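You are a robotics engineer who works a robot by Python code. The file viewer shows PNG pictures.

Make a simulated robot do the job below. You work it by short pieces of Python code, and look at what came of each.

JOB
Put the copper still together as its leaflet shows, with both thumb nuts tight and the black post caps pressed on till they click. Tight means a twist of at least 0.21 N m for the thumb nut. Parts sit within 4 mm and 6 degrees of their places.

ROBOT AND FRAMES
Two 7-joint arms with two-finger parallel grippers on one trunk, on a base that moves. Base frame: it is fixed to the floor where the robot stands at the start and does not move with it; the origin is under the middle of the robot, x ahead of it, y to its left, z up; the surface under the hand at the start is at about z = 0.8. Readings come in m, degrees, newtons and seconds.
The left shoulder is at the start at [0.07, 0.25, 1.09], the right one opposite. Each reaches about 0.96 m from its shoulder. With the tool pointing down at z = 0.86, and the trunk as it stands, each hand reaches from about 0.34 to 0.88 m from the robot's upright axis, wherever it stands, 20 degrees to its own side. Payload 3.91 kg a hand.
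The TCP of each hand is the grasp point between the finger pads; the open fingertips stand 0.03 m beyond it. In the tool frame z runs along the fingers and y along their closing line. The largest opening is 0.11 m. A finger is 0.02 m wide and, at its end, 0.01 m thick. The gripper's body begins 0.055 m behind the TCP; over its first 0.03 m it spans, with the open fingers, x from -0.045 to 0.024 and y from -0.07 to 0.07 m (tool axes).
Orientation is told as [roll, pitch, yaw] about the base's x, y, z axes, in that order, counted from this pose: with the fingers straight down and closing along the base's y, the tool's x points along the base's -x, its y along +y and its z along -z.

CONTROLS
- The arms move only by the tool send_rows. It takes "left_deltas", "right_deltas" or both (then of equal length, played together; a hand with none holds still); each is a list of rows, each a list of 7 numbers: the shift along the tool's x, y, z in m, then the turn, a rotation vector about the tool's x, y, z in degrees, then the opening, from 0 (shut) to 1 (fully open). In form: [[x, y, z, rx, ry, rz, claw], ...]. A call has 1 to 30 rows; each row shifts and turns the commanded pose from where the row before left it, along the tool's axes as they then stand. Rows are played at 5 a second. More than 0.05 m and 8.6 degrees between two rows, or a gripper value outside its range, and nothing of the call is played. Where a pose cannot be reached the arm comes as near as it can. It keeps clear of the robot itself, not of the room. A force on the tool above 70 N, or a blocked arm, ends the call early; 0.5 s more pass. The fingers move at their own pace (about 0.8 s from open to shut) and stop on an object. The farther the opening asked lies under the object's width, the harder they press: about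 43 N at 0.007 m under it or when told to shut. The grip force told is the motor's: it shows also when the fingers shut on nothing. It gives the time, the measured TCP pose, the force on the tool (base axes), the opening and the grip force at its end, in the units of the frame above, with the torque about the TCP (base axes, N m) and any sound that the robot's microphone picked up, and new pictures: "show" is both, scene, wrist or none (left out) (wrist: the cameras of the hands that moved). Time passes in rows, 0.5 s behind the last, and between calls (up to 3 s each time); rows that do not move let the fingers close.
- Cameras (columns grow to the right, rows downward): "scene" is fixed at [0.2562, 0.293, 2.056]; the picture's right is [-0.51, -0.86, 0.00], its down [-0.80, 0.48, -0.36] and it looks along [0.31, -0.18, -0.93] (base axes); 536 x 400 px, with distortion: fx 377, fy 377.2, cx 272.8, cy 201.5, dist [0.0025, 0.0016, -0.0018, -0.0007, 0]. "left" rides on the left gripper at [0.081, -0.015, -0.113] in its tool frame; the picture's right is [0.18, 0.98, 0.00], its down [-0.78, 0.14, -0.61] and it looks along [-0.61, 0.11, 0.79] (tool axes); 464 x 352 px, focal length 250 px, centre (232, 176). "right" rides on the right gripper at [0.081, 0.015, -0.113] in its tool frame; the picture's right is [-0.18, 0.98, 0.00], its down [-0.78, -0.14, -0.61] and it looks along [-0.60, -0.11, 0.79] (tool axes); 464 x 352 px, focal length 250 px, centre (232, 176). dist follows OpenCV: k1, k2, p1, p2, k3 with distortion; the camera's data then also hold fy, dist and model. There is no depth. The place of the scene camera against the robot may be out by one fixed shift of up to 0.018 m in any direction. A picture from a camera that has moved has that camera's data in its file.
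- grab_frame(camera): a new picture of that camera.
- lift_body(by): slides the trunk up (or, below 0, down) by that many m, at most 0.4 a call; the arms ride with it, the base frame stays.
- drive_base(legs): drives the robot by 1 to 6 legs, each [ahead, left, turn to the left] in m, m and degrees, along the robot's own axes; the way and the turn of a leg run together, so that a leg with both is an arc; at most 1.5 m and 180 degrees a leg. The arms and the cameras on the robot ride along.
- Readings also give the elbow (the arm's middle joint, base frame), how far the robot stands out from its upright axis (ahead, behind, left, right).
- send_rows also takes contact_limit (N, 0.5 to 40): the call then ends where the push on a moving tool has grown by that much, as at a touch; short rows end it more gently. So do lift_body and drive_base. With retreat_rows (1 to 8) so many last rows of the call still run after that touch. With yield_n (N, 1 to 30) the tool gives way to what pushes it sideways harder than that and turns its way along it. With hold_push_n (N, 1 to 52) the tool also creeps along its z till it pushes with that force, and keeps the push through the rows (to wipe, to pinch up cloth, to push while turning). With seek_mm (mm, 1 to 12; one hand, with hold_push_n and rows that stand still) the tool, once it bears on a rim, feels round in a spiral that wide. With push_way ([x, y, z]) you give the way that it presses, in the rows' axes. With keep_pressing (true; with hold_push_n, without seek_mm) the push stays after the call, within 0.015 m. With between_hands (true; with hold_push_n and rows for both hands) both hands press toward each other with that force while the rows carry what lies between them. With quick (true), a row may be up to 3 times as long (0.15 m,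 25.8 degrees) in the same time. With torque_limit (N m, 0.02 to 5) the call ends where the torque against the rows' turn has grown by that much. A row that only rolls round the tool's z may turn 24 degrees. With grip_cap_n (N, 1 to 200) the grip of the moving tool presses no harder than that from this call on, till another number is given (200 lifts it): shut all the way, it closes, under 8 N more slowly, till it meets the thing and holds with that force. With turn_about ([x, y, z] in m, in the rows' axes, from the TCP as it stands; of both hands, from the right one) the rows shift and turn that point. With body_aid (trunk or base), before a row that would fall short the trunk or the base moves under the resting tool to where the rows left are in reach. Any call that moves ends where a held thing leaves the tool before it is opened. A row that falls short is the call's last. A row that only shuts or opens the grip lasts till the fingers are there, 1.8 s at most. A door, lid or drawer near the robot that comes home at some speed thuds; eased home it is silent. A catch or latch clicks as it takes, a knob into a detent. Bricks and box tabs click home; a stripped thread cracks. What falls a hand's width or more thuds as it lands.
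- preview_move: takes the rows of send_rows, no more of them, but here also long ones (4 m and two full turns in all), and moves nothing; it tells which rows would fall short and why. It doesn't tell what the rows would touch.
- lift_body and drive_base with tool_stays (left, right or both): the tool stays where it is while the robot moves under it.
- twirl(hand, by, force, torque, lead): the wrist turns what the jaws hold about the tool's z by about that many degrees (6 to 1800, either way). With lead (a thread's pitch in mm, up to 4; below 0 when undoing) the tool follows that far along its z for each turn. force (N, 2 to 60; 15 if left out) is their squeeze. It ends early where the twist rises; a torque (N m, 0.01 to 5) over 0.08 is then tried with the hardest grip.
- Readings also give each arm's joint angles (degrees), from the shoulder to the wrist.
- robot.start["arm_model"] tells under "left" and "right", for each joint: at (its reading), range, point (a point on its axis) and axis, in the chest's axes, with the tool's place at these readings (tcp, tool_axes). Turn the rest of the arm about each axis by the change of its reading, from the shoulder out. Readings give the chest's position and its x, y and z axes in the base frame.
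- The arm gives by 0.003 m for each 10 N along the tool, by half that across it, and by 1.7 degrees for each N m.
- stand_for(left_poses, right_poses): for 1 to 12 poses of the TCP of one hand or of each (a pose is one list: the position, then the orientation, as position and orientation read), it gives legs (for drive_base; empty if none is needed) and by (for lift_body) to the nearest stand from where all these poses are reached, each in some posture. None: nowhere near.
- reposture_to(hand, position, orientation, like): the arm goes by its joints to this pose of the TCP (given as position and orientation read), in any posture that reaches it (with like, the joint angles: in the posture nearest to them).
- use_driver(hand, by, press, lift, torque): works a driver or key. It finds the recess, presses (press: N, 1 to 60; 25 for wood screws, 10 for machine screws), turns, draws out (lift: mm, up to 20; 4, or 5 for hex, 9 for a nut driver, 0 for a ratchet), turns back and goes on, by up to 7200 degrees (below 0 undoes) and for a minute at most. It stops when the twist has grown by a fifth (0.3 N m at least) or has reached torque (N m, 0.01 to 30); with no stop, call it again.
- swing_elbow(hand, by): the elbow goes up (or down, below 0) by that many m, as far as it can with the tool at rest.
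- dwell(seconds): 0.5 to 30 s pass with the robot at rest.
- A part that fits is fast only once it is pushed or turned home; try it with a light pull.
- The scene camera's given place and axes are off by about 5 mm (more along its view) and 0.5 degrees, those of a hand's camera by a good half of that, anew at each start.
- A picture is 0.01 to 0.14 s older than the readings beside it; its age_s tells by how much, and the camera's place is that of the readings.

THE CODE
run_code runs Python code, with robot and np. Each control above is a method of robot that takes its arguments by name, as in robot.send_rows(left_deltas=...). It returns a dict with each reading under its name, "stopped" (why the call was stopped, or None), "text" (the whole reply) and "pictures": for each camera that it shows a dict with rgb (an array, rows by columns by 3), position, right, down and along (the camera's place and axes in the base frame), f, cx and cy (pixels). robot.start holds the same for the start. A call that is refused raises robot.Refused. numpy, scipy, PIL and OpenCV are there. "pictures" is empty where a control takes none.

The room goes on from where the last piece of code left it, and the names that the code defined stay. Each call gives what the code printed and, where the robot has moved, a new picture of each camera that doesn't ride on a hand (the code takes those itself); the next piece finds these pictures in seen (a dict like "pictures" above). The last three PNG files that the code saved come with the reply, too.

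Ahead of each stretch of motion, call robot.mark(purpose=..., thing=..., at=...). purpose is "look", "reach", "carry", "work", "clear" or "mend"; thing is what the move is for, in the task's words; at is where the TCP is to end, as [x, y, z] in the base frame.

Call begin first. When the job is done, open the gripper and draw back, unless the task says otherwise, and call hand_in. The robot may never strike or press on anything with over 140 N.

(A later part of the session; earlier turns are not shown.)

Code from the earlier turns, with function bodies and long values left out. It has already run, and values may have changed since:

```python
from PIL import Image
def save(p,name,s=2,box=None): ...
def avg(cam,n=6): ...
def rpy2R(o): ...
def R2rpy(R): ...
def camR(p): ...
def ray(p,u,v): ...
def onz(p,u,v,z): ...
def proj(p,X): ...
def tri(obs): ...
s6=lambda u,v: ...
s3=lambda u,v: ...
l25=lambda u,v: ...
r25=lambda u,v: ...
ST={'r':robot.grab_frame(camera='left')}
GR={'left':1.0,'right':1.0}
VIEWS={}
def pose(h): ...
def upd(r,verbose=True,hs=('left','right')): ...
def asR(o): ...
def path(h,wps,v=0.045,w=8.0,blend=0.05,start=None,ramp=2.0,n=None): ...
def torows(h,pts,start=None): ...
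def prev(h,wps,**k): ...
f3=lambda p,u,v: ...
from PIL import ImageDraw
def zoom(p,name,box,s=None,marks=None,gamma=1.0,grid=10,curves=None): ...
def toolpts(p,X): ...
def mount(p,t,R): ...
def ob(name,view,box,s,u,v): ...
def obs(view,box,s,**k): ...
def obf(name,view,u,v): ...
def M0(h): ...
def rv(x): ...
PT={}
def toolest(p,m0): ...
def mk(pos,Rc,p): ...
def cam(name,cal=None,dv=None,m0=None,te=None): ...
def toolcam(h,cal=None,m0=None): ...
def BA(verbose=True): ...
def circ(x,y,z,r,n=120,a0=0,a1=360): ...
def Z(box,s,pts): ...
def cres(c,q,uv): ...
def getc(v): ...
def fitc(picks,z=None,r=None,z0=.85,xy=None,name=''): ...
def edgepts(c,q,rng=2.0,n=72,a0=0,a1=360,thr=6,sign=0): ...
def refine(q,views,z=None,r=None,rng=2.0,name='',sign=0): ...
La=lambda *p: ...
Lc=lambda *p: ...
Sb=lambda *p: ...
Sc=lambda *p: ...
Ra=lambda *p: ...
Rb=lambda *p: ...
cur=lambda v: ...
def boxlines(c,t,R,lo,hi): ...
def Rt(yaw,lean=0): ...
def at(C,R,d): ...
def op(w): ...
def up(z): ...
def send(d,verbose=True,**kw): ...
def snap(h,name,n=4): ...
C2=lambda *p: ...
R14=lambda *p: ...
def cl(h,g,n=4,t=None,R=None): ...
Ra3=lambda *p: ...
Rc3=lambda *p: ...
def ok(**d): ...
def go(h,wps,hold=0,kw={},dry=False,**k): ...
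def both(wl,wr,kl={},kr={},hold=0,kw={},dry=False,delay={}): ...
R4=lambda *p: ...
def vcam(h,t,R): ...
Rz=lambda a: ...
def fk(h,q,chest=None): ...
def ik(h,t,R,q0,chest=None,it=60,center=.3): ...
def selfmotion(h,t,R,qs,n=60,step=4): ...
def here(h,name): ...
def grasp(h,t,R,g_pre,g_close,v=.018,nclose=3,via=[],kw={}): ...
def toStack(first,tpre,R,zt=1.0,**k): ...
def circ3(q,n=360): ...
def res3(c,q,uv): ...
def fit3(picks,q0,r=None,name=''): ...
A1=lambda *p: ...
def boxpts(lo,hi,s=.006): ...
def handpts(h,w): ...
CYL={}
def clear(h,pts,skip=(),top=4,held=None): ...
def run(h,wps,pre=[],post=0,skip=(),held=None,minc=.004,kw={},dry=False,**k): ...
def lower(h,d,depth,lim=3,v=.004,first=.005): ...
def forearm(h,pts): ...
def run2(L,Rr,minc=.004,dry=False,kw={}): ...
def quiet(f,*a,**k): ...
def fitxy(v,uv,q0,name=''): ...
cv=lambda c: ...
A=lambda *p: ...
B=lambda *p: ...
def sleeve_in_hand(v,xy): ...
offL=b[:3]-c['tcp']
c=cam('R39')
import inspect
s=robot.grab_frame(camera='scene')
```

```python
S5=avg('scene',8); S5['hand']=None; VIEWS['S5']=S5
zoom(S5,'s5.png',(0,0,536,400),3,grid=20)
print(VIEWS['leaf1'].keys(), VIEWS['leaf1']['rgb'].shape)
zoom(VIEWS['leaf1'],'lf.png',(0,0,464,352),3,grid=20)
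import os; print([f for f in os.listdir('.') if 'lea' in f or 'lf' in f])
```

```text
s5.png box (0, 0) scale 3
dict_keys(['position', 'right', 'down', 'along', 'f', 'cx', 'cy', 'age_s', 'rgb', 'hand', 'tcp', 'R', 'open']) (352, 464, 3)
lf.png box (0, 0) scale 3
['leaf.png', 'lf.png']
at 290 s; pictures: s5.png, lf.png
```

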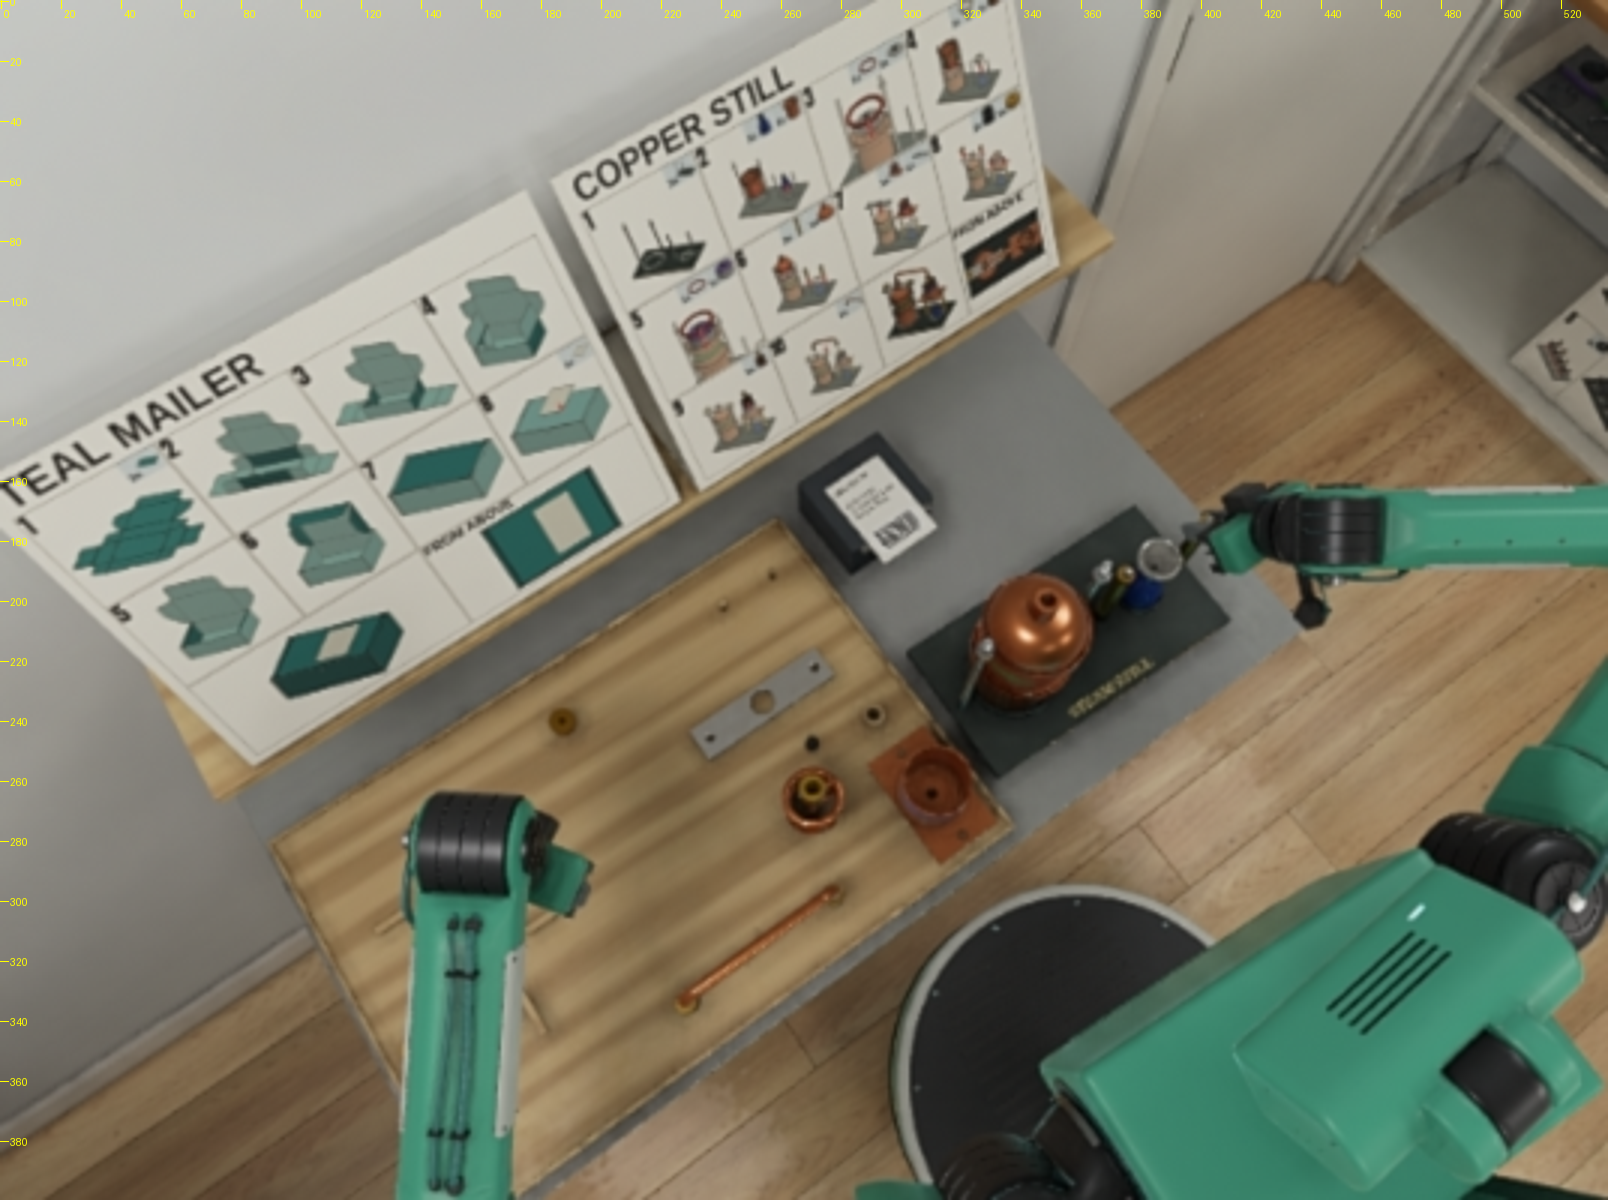

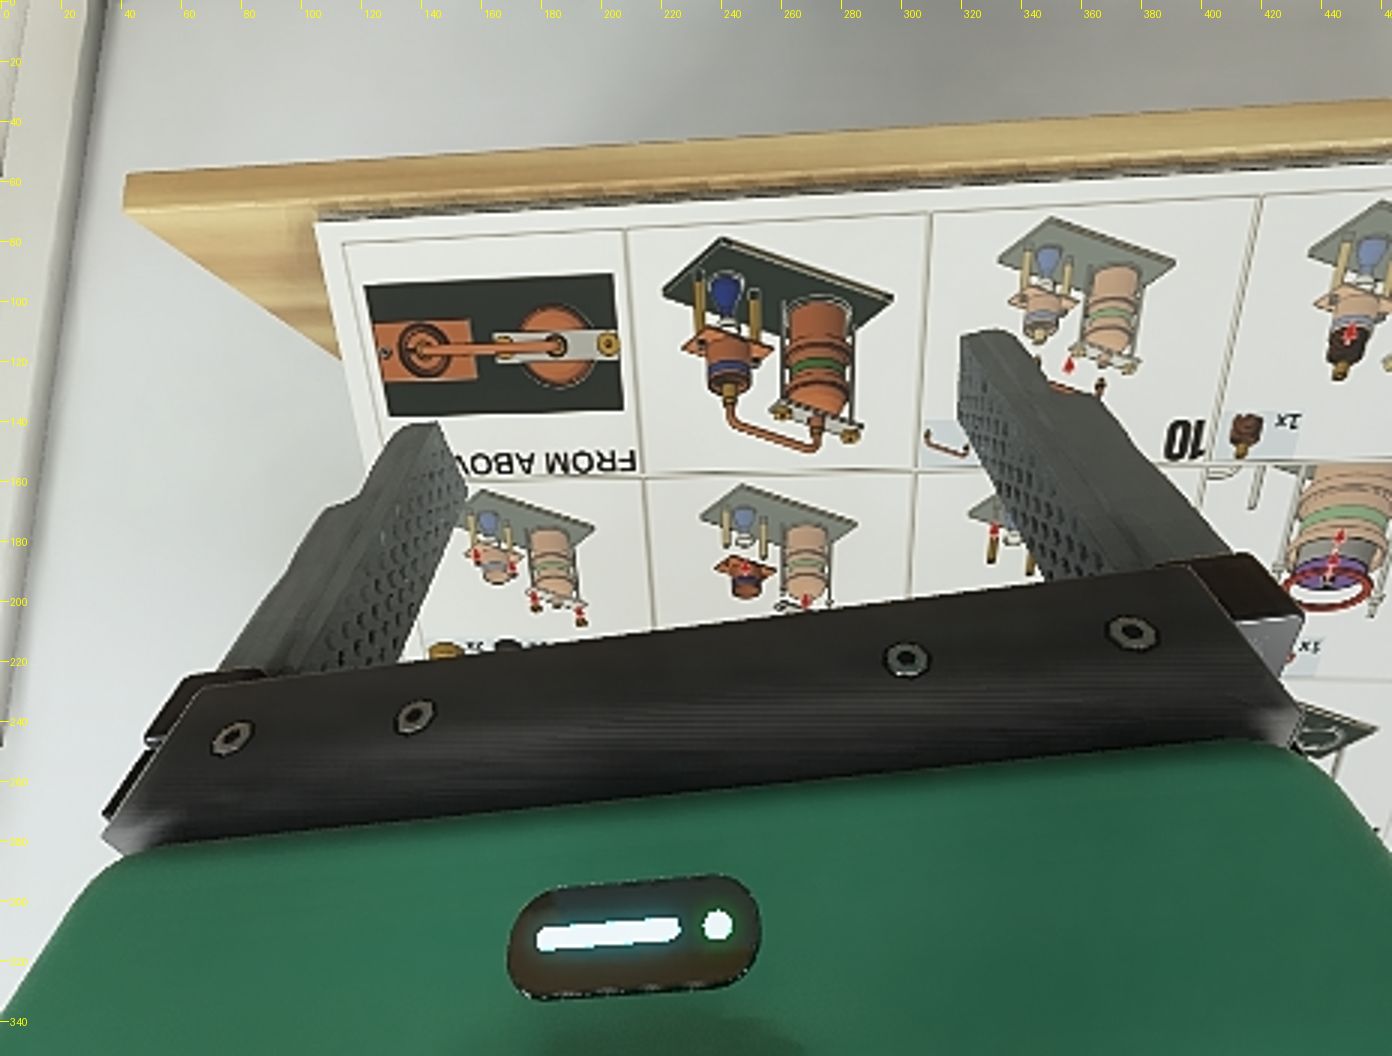

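```python
def seenin(X,maxd=.45,mg=25):
    out=[]
    for v,p in VIEWS.items():
        if p['hand'] is None or v=='leaf1': continue
        c=cam(v); d=np.array(X)-c['position']
        if d@c['along']<.03: continue
        u=proj(c,[X])[0]
        if mg<u[0]<464-mg and mg<u[1]<300 and np.linalg.norm(d)<maxd: out.append((round(float(np.linalg.norm(d)),3),v,u.round(0).tolist(),(d/np.linalg.norm(d)).round(2).tolist()))
    return sorted(out)
for o in seenin([.418,.073,.85]): print(o)
def sheet(items,name,W=500,cols=3,gamma=.8):
    ims=[]
    for v,X,rad in items:
        c=cam(v); u=proj(c,[X])[0]; d=(np.array(X)-c['position'])@c['along']; h=rad/d*c['f']
        a=VIEWS[v]['rgb'].astype(float); a=(255*(a/255)**gamma).astype(np.uint8)
        im=Image.fromarray(a).transform((W,W),Image.EXTENT,(u[0]-h+.5,u[1]-h+.5,u[0]+h+.5,u[1]+h+.5),Image.BICUBIC); ImageDraw.Draw(im).text((5,5),v,fill=(255,255,0)); ims.append(im)
    S=Image.new('RGB',(W*cols,W*-(-len(ims)//cols)))
    for i,im in enumerate(ims): S.paste(im,(i%cols*W,i//cols*W))
    S.save(name)
o=seenin([.418,.073,.85])
sheet([(x[1],[.418,.073,.845],.09) for x in o[:9]],'sh.png')
```

```text
(0.223, 'R2', [114.0, 159.0], [0.81, -0.37, -0.46])
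(0.259, 'R1', [140.0, 145.0], [0.81, -0.3, -0.51])
(0.306, 'R3', [376.0, 43.0], [0.54, 0.52, -0.67])
at 290 s; pictures: sh.png
```

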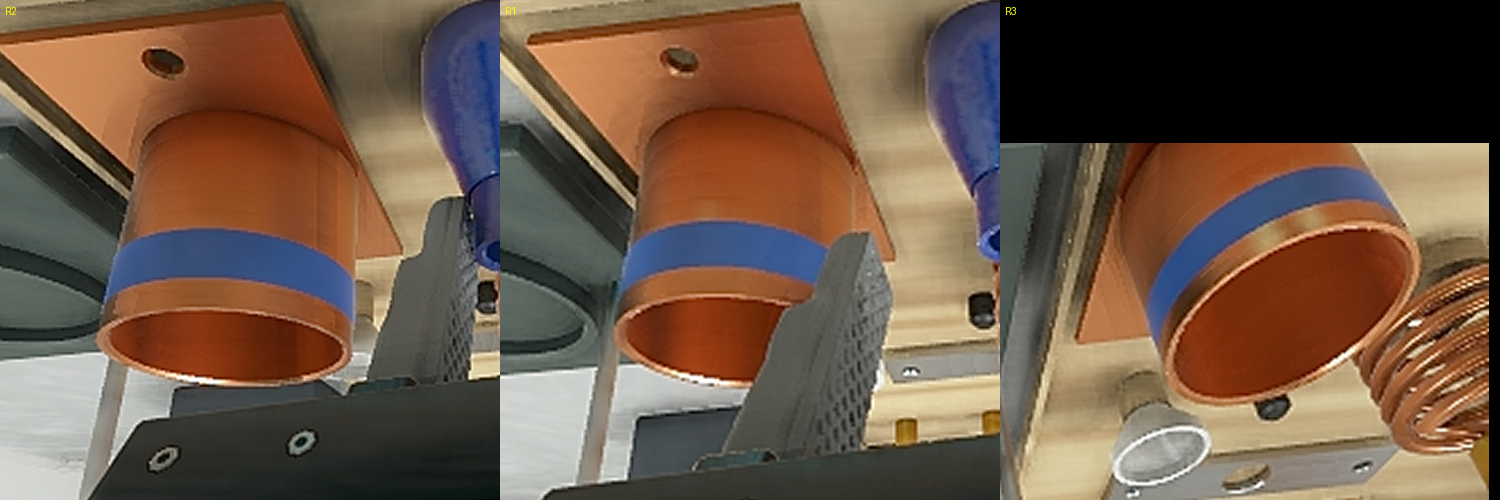

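```python
CYL['sl2']=(0.4985,-0.3214,0.0085,0.81,0.9415)
cc=(PT['condh1']+PT['condh2'])/2; dd=PT['condh1']-PT['condh2']; ya=np.degrees(np.arctan2(dd[1],dd[0])); print(cc,ya,np.linalg.norm(dd), np.linalg.norm(PT['post1']-PT['post2']))
dp=PT['post1']-PT['post2']; yp=np.degrees(np.arctan2(dp[1],dp[0]))-90; print(yp)
Rc=Rt(ya-90,0)
p,R=pose('right')
pre=[[0,0,0,0,0,0,op(.03)]]*2
wps=[(p+[-.012,0,.045],R,op(.03)),((.40,-.26,1.07),Rt(-20,15),op(.04)),((.385,-.08,1.09),Rt(-60,4),op(.06)),((.405,.06,1.03),Rt(-80,0),op(.095)),((cc[0],cc[1],.975),Rc,op(.098)),((cc[0],cc[1],.935),Rc,op(.098))]
g0=GR['right']; GR['right']=op(.03)
pts=path('right',wps,v=[.025,.045,.045,.045,.025],blend=[.02,.07,.07,.04,.02]); GR['right']=g0
clear('right',pts,skip=('post2','sl2')); clear('right',pts[3:]); forearm('right',pts); print(len(pts))
print(robot.preview_move(right_deltas=pre+torows('right',pts))['text'])
print(ST['r']['right_joint angles'])
ptsg=pts+[(np.array([cc[0],cc[1],z]),Rc,op(.098)) for z in (.91,.89,.878)]
forearm('right',ptsg);
```

```text
[0.4179 0.0727 0.8127] 4.832681410086985 0.1121678147812523 0.11184036222672827
2.564142518409028
Traceback (most recent call last):
  File "code87", line 10, in <module>
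    pts=path('right',wps,v=[.025,.045,.045,.045,.025],blend=[.02,.07,.07,.04,.02]); GR['right']=g0
  File "code4", line 43, in path
    vv=np.array(v if isinstance(v,(list,tuple)) else [v]*(m-1))[np.minimum(s[:-1].astype(int),m-2)]
       ~~~~~~~~~~~~~~~~~~~~~~~~~~~~~~~~~~~~~~~~~~~~~~~~~~~~~~~~^^^^^^^^^^^^^^^^^^^^^^^^^^^^^^^^^^^^
IndexError: index 5 is out of bounds for axis 0 with size 5
at 290 s; pictures: none, as the robot has not moved
```

```python
GR['right']=g0
K=dict(v=[.025,.045,.045,.045,.04,.025],blend=[.02,.07,.07,.04,.02],start=(p,R,op(.03)))
pts=path('right',wps,**K)
clear('right',pts,skip=('post2','sl2')); clear('right',pts[3:]); forearm('right',pts); print(len(pts))
print(robot.preview_move(right_deltas=pre+torows('right',pts))['text'])
print(ST['r']['right_joint angles'])
ptsg=pts+[(np.array([cc[0],cc[1],z]),Rc,op(.098)) for z in (.91,.89,.878)]
forearm('right',ptsg);
```

```text
clearance right [('funnel', 10, 'fing', 0), ('cond', 24, 'fing', 18), ('rodLc', 28, 'fing', 13), ('rodL', 30, 'fing', 13)]
clearance right [('cond', 24, 'fing', 15), ('rodLc', 28, 'fing', 10), ('rodL', 30, 'fing', 10), ('domeB', 37, 'fing', 8)]
forearm right 70 ('rodL', 18) end q [ 118.    5. -110.  110.  -68.   66.    0.] elbow [ 0.43 -0.27  1.27]
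19
every row is in reach
[111.4, 75.4, -109.6, 135.2, -111.9, 71.1, -118.7]
forearm right 31 ('rodL', 21) end q [ 113.    3. -115.  110.  -74.   62.    3.] elbow [ 0.44 -0.26  1.24]
at 290 s; pictures: scene
```

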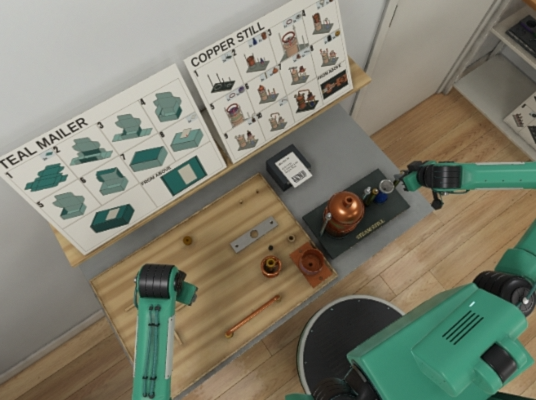

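```python
robot.mark(purpose='clear',thing='second brass sleeve',at=[float(x) for x in p+[-.012,0,.045]])
rows=pre+torows('right',pts)
r=send({'right':rows[:5]},verbose=False) if False else None
robot.mark(purpose='reach',thing='condenser',at=[float(cc[0]),float(cc[1]),.878])
r=send({'right':rows})
print(r['text'])
snap('right','R40'); c=cam('R40')
zoom(VIEWS['R40'],'a.png',(0,0,464,352),3,curves=[proj(c,circ(cc[0],cc[1],.883,.0375)),proj(c,circ(*PT['condh1'],.0045,24)),proj(c,circ(*PT['condh2'],.0045,24))],gamma=.8,grid=20)
```

```text
t 295.3 stopped: None
  right [0.4161, 0.0722, 0.934] [0.0, -0.1, -84.8] F [-0.6, 1.0, -0.6] T [0.0, 0.0, 0.0] open 0.0982 grip 0.1 q [118.7, 5.4, -110.9, 111.0, -67.5, 64.9, 0.0]
  extra {"right joints allow a turn about the tool's z of": [200.0, -170.0]}
   read-cmd right [-1.8 -0.5 -1. ] [-0.1  -0.01  0.37]
clock: 295.3
left_position: [0.4994, 0.4519, 1.0622]
left_orientation: [-0.1, 0.2, -50.3]
left_contact_force: [0.4, 0.5, -0.1]
left_torque: [0.01, 0.0, -0.02]
left_opening: 0.0604
left_finger_force: 0.0
left_joint angles: [106.9, 73.6, -84.9, 105.7, 100.4, -109.1, -16.1]
left_elbow: [0.1972, 0.6275, 1.1285]
right_position: [0.4161, 0.0722, 0.934]
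right_orientation: [0.0, -0.1, -84.8]
right_contact_force: [-0.6, 1.0, -0.6]
right_torque: [0.0, 0.0, 0.0]
right_opening: 0.0982
right_finger_force: 0.1
right_joint angles: [118.7, 5.4, -110.9, 111.0, -67.5, 64.9, 0.0]
right_elbow: [0.4237, -0.2662, 1.274]
right joints allow a turn about the tool's z of: [200.0, -170.0]
trunk travel left (down, up): [-0.525, 0.415]
robot x, y, heading: [0.0012, -0.0003, 0.1]
stands out: [0.558, 0.29, 0.703, 0.343]
chest position: [0.0027, 0.0029, 1.0888]
chest axes: [[1.0, 0.0, -0.0034], [0.0, 1.0, -0.0018], [0.0034, 0.0018, 1.0]]
   snap R40 cam-read [-0.4 -0.2  0.8] [-0.04  0.07  0.06]
a.png box (0, 0) scale 3
at 295 s; pictures: scene, a.png
```

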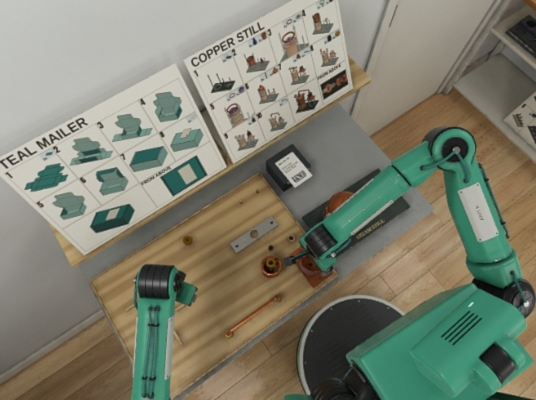

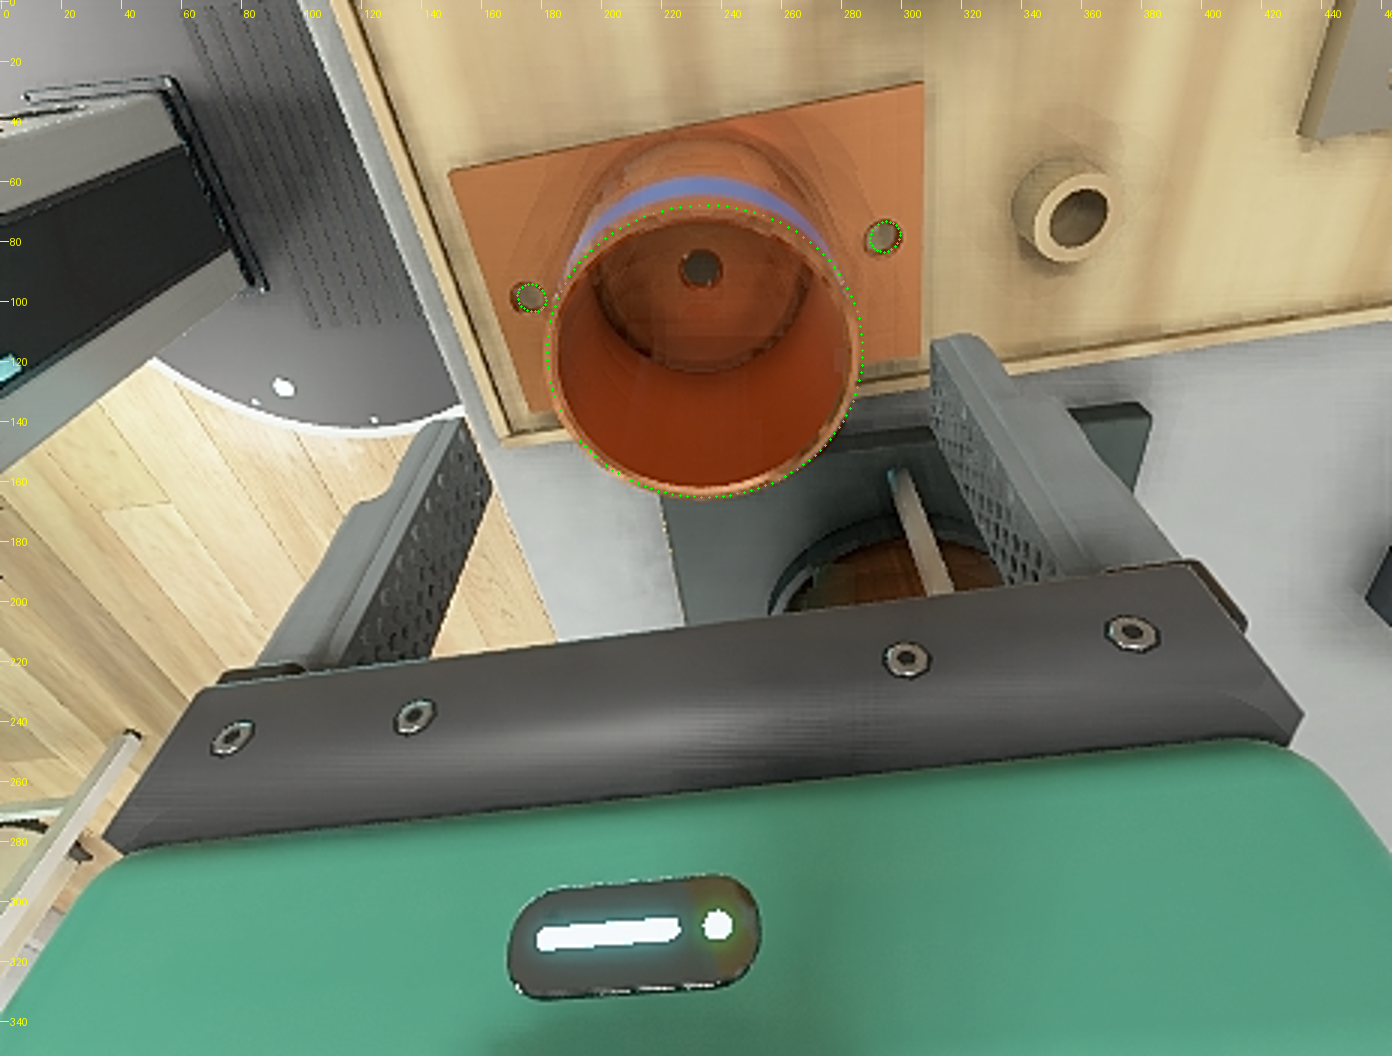

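```python
q=refine([cc[0],cc[1],.883,.0375],['R40',('R3',0,360),('R2',0,360)],name='rim')
q1=refine([cc[0],cc[1],.883,.0375],['R40'],z=q[2],name='rim40')
h1=refine([*PT['condh1'],.0053],['R40'],z=.8127,name='h1',rng=1.5); h2=refine([*PT['condh2'],.0053],['R40'],z=.8127,name='h2',rng=1.5)
zoom(VIEWS['R40'],'a.png',(140,20,320,175),8,curves=[proj(c,circ(*q1)),proj(c,circ(*h1,16)),proj(c,circ(*h2,16))],gamma=.8)
print((h1+h2)/2, np.degrees(np.arctan2(*(h1-h2)[1::-1])), np.linalg.norm((h1-h2)[:2]), here('right','R40'))
```

```text
rim [0.4181 0.0728 0.8841 0.0366] med 0.44 156
rim40 [0.4181 0.0728 0.8841 0.0364] med 0.36 54
h1 [0.4733 0.0774 0.8127 0.0054] med 0.34 69
h2 [0.3604 0.0683 0.8127 0.0053] med 0.2 72
a.png box (140, 20) scale 8
[0.4168 0.0728 0.8127 0.0054] 4.585719699812662 0.1133298770879145 [-0.0002 -0.0001  0.0004]
at 295 s; pictures: a.png
```

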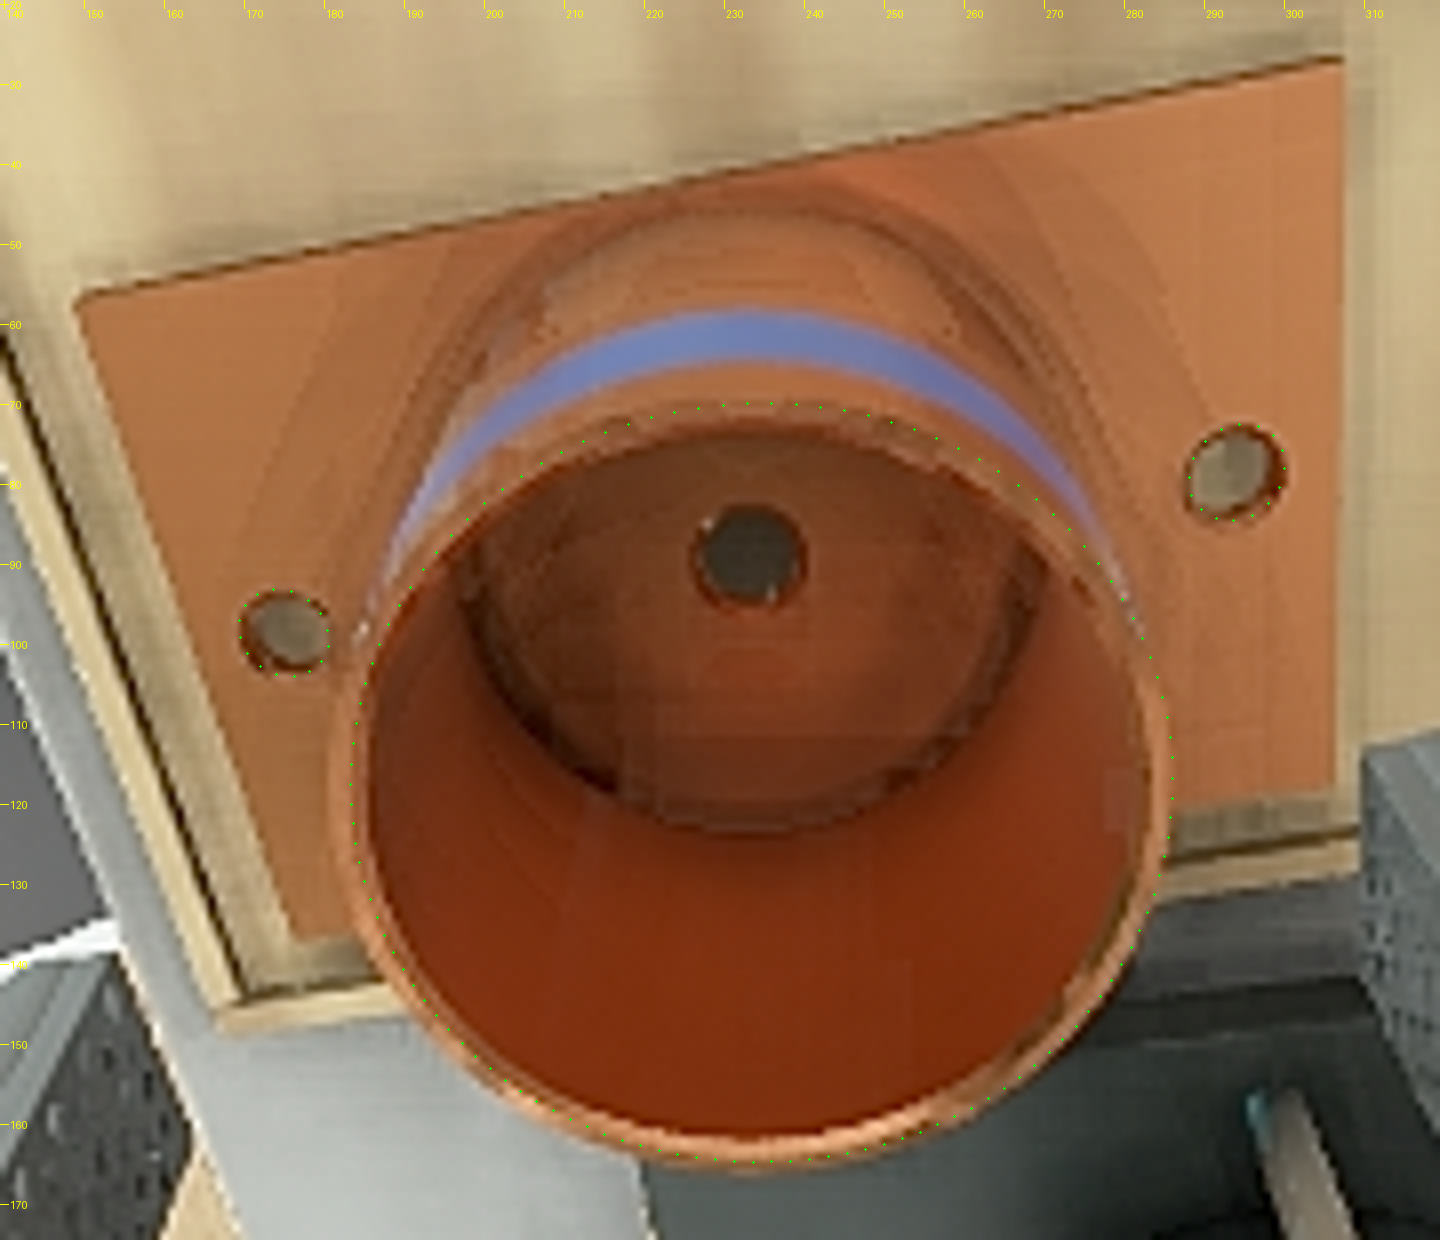

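```python
tg=np.array([.4174,.0728,.881]); Rc=Rt(4.6-90,0)
robot.mark(purpose='reach',thing='condenser',at=tg.tolist())
r=grasp('right',tg,Rc,op(.095),0.0,v=.02,nclose=3)
snap('right','R41'); c=cam('R41')
zoom(VIEWS['R41'],'a.png',(0,0,464,352),3,curves=[proj(c,circ(*q1)),proj(c,circ(*h1,16)),proj(c,circ(*h2,16))],gamma=.8,grid=20)
```

```text
t 297.5 stopped: None
  right [0.416, 0.0719, 0.8829] [-0.1, 0.0, -85.6] F [0.5, -0.1, 0.5] T [0.04, 0.1, 0.03] open 0.0747 grip 43.1 q [114.7, 3.3, -114.9, 111.0, -72.8, 60.8, 3.4]
  extra {'left_mean force': [-0.08, 0.04, -0.12], 'right_mean force': [-0.3, -0.4, 0.19], "right joints allow a turn about the tool's z of": [190.0, -170.0]}
   read-cmd right [-3.2 -1.4  0.9] [-0.11  0.09  0.17]
   snap R41 cam-read [-0.3  1.6  1.7] [ 0.02 -0.03  0.06]
a.png box (0, 0) scale 3
at 298 s; pictures: scene, a.png
```

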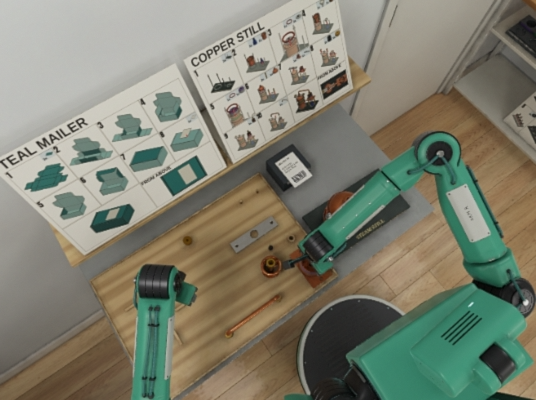

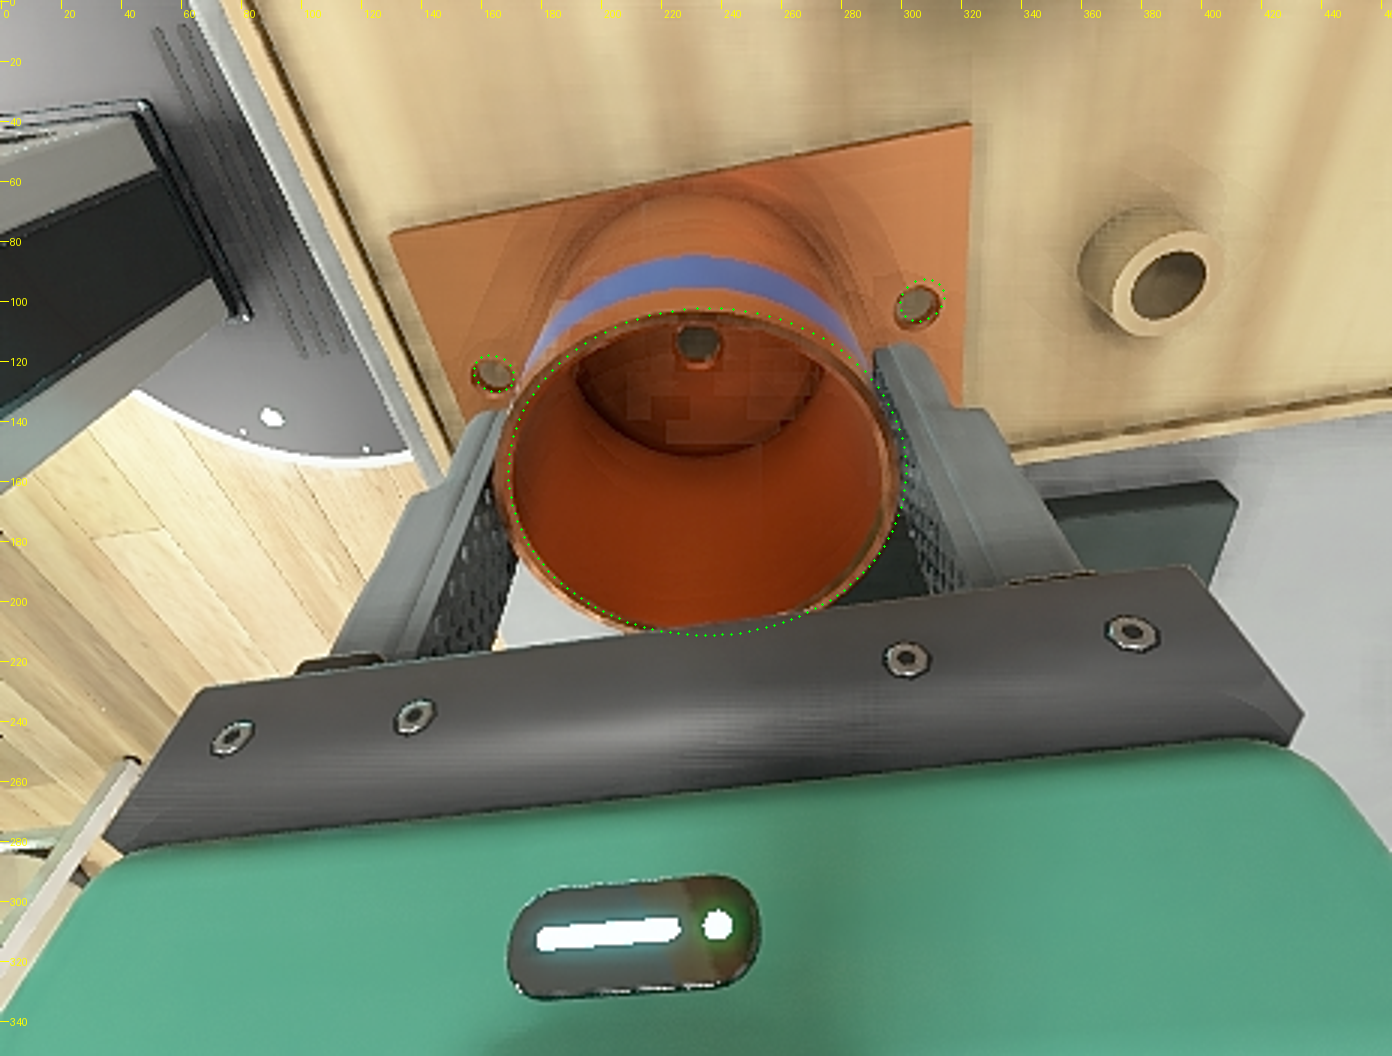

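```python
def holes(v,zs,guess):
    out=[]
    for z in zs:
        a=refine([*guess[0][:2],z,.0053],[v],z=z,name='',rng=2.0); b=refine([*guess[1][:2],z,.0053],[v],z=z,name='',rng=2.0)
        print(z,(a+b)/2,np.degrees(np.arctan2(*(a-b)[1::-1])).round(2),np.linalg.norm((a-b)[:2]).round(4)); out.append((a,b))
    return out
g=[onz(c,305.3,101.7,.8135),onz(c,163.5,124.7,.8135)]
o=holes('R41',[.8127,.8145],g)
a,b=o[0]
zoom(VIEWS['R41'],'a.png',(140,80,330,140),8,curves=[proj(c,circ(*a,16)),proj(c,circ(*b,16))],gamma=.8)
print(c['tcp'])
```

```text
[0.4722 0.0753 0.8127 0.006 ] med 0.15 67
 [0.3597 0.0667 0.8127 0.0061] med 0.16 51
0.8127 [0.4159 0.071  0.8127 0.006 ] 4.37 0.1128
 [0.4717 0.076  0.8145 0.0059] med 0.16 67
 [0.3603 0.0686 0.8145 0.0052] med 0.48 65
0.8145 [0.416  0.0723 0.8145 0.0056] 3.8 0.1116
a.png box (140, 80) scale 8
[0.4159 0.0727 0.8837]
at 298 s; pictures: a.png
```

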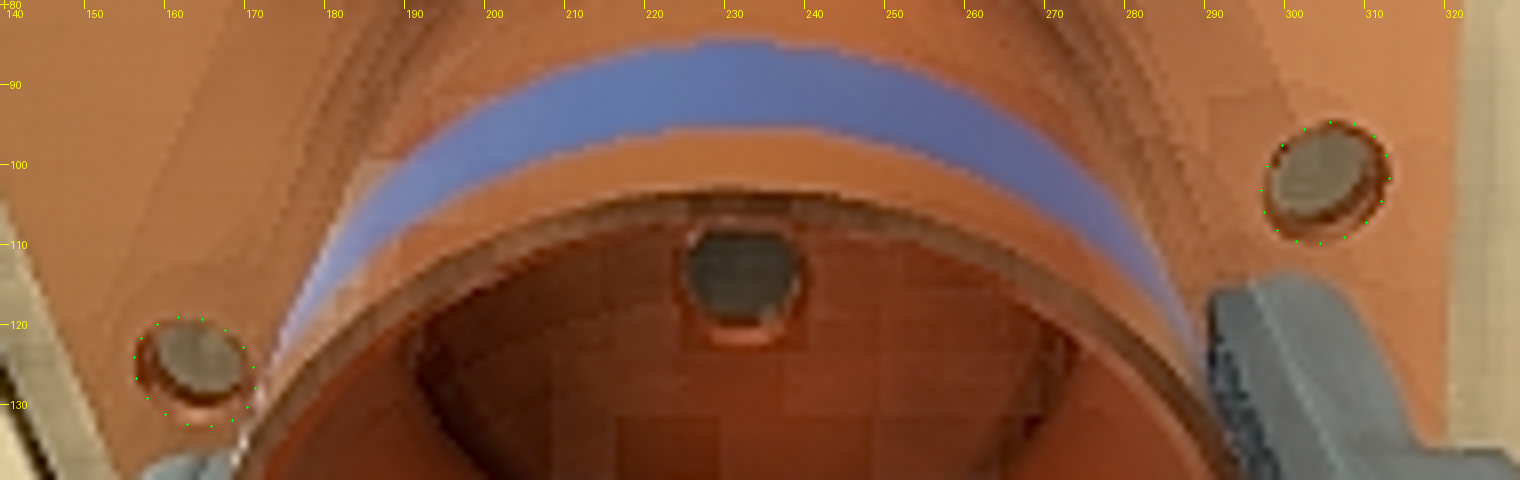

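```python
CYL.pop('cond',None)
cen=np.array([.4159,.0717,.8138]); HC=c['R'].T@(cen-c['tcp']); print(HC)
xs=np.linspace(-.041,.041,9); ys=np.linspace(-.069,.069,13)
held=np.array([[x,y,.075] for x in xs for y in ys]+[[.038*np.cos(a),.038*np.sin(a),z] for a in np.linspace(0,6.28,24) for z in (0,.03,.06)])
pc=(PT['post1']+PT['post2'])/2; Rp=Rt(2.6,0)
tp=np.array([pc[0],pc[1],0])-np.r_[(Rp@HC)[:2],0]; print(tp)
p,R=pose('right')
db=PT['barh2']-PT['barh1']; yb=np.degrees(np.arctan2(db[1],db[0]))-180; ub=db/np.linalg.norm(db); bc=(PT['barh2']+PT['barh1'])/2; print(yb,bc,np.linalg.norm(db))
Rbar=Rt(yb,0); tb=bc+.007*ub
Rr=dict(wps=[(p+[0,0,.04],R),((.385,.05,1.03),Rt(-62,0)),((.365,-.08,1.085),Rt(-15,0)),((.41,-.235,1.09),Rt(0,0)),((tp[0],tp[1],1.085),Rp),((tp[0],tp[1],1.040),Rp)],held=held,k=dict(v=[.025,.04,.04,.04,.035,.02],blend=[.02,.06,.06,.06,.02]))
L=dict(wps=[((tb[0]-.005,tb[1]+.02,.96),Rt(yb+3,0),op(.062)),((tb[0],tb[1],.875),Rbar,op(.062))],delay=6,k=dict(v=[.045,.025],blend=.05))
run2(L,Rr,dry=True)
```

```text
[-0.001   0.      0.0699]
[ 0.495  -0.2656  0.    ]
-85.45540010115678 [0.6037 0.1821 0.8161] 0.14379096320683923
clearance left [('shelf', 49, 'wrist', 10), ('coil', 51, 'fing', 9), ('coiltop', 59, 'body', 11), ('label', 142, 'box', 11)]
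forearm left 125 ('coiltop', 11) end q [ 91.  39. -95.  98.  90. -86. -27.] elbow [0.39 0.49 1.09]
clearance right [('domeA', 10, 'held', 12), ('rodRc', 13, 'held', 16), ('post1', 14, 'held', 20), ('post2', 14, 'held', 20)]
forearm right 40 ('rodL', 0) end q [ 112.   56.  -94.  115.  -73.   97. -123.] elbow [ 0.29 -0.57  1.18]
rows 21 arms apart 0.381
at 298 s; pictures: scene
```

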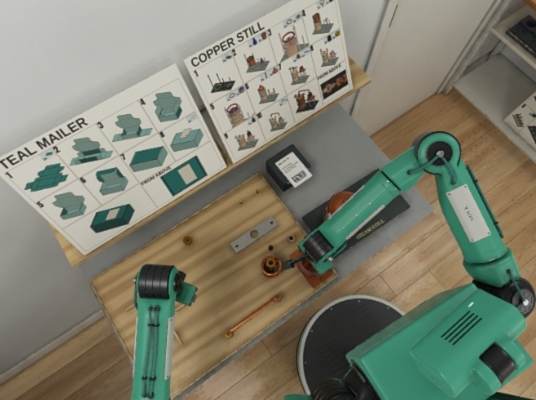

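```python
Rr=dict(wps=[(p+[0,0,.04],R),((.38,.055,1.05),Rt(-58,0)),((.358,-.08,1.115),Rt(-8,0)),((.405,-.255,1.115),Rt(1,0)),((tp[0],tp[1],1.10),Rp),((tp[0],tp[1],1.040),Rp)],held=held,k=dict(v=[.025,.04,.04,.04,.035,.02],blend=[.02,.06,.06,.06,.025]))
pts=path('right',Rr['wps'],**Rr['k']); cmin=clear('right',pts,skip=('post1','post2','sl1','sl2'),held=held)
if cmin>.017:
    robot.mark(purpose='carry',thing='condenser',at=[float(tp[0]),float(tp[1]),1.016])
    r=run2(L,Rr)
    snap('right','R42'); snap('left','L36'); c=cam('R42')
    cv=[proj(c,circ(*PT[k][:2],z,rr,24)) for k in ('post1','post2') for z,rr in ((.95,.0035),(.941,.0085),(.8354,.0085))]
    zoom(VIEWS['R42'],'a.png',(0,0,464,352),3,curves=cv,gamma=.8,grid=20)
    cL=cam('L36'); zoom(VIEWS['L36'],'b.png',(0,0,464,352),3,curves=[proj(cL,circ(*PT[k],rr,24)) for k,rr in (('barh0',.014),('barh1',.005),('barh2',.005))],gamma=.8,grid=20)
```

```text
clearance right [('rodRc', 28, 'held', 17), ('rodR', 31, 'held', 17), ('domeB', 35, 'held', 14), ('coil', 36, 'held', 3)]
clearance left [('shelf', 49, 'wrist', 10), ('coil', 51, 'fing', 9), ('coiltop', 59, 'body', 11), ('label', 142, 'box', 11)]
forearm left 125 ('coiltop', 11) end q [ 91.  39. -95.  98.  90. -86. -27.] elbow [0.39 0.49 1.09]
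clearance right [('post1', 14, 'held', 22), ('post2', 14, 'held', 22), ('sl1', 24, 'held', 22), ('sl2', 24, 'held', 22)]
forearm right 40 ('rodL', 0) end q [ 110.   57.  -92.  115.  -74.   99. -123.] elbow [ 0.29 -0.57  1.17]
rows 23 arms apart 0.381
t 303.1 stopped: None
  left [0.6036, 0.1902, 0.8717] [-0.1, 0.1, -85.4] F [0.4, 0.7, 0.0] T [-0.03, 0.0, -0.02] open 0.061 grip 0.1 q [89.5, 40.3, -92.8, 98.5, 88.9, -86.9, -27.1]
  right [0.4959, -0.264, 1.0394] [0.1, 0.0, 2.9] F [0.6, -0.3, -4.1] T [-0.01, -0.02, 0.0] open 0.0747 grip 42.6 q [107.9, 56.4, -89.1, 115.7, -74.2, 99.6, -122.0]
  extra {"left joints allow a turn about the tool's z of": [140.0, -200.0], "right joints allow a turn about the tool's z of": [300.0, -50.0]}
   read-cmd left [-4.2  2.2 -2.1] [-0.01  0.4   0.08]
   read-cmd right [-1.1  0.7  0.8] [-0.01  0.1   0.47]
   snap R42 cam-read [-0.  -0.4 -0.4] [-0.04  0.02 -0.17]
   snap L36 cam-read [-0.8 -1.1  1.1] [ 0.02 -0.17  0.1 ]
a.png box (0, 0) scale 3
b.png box (0, 0) scale 3
at 303 s; pictures: scene, a.png, b.png
```

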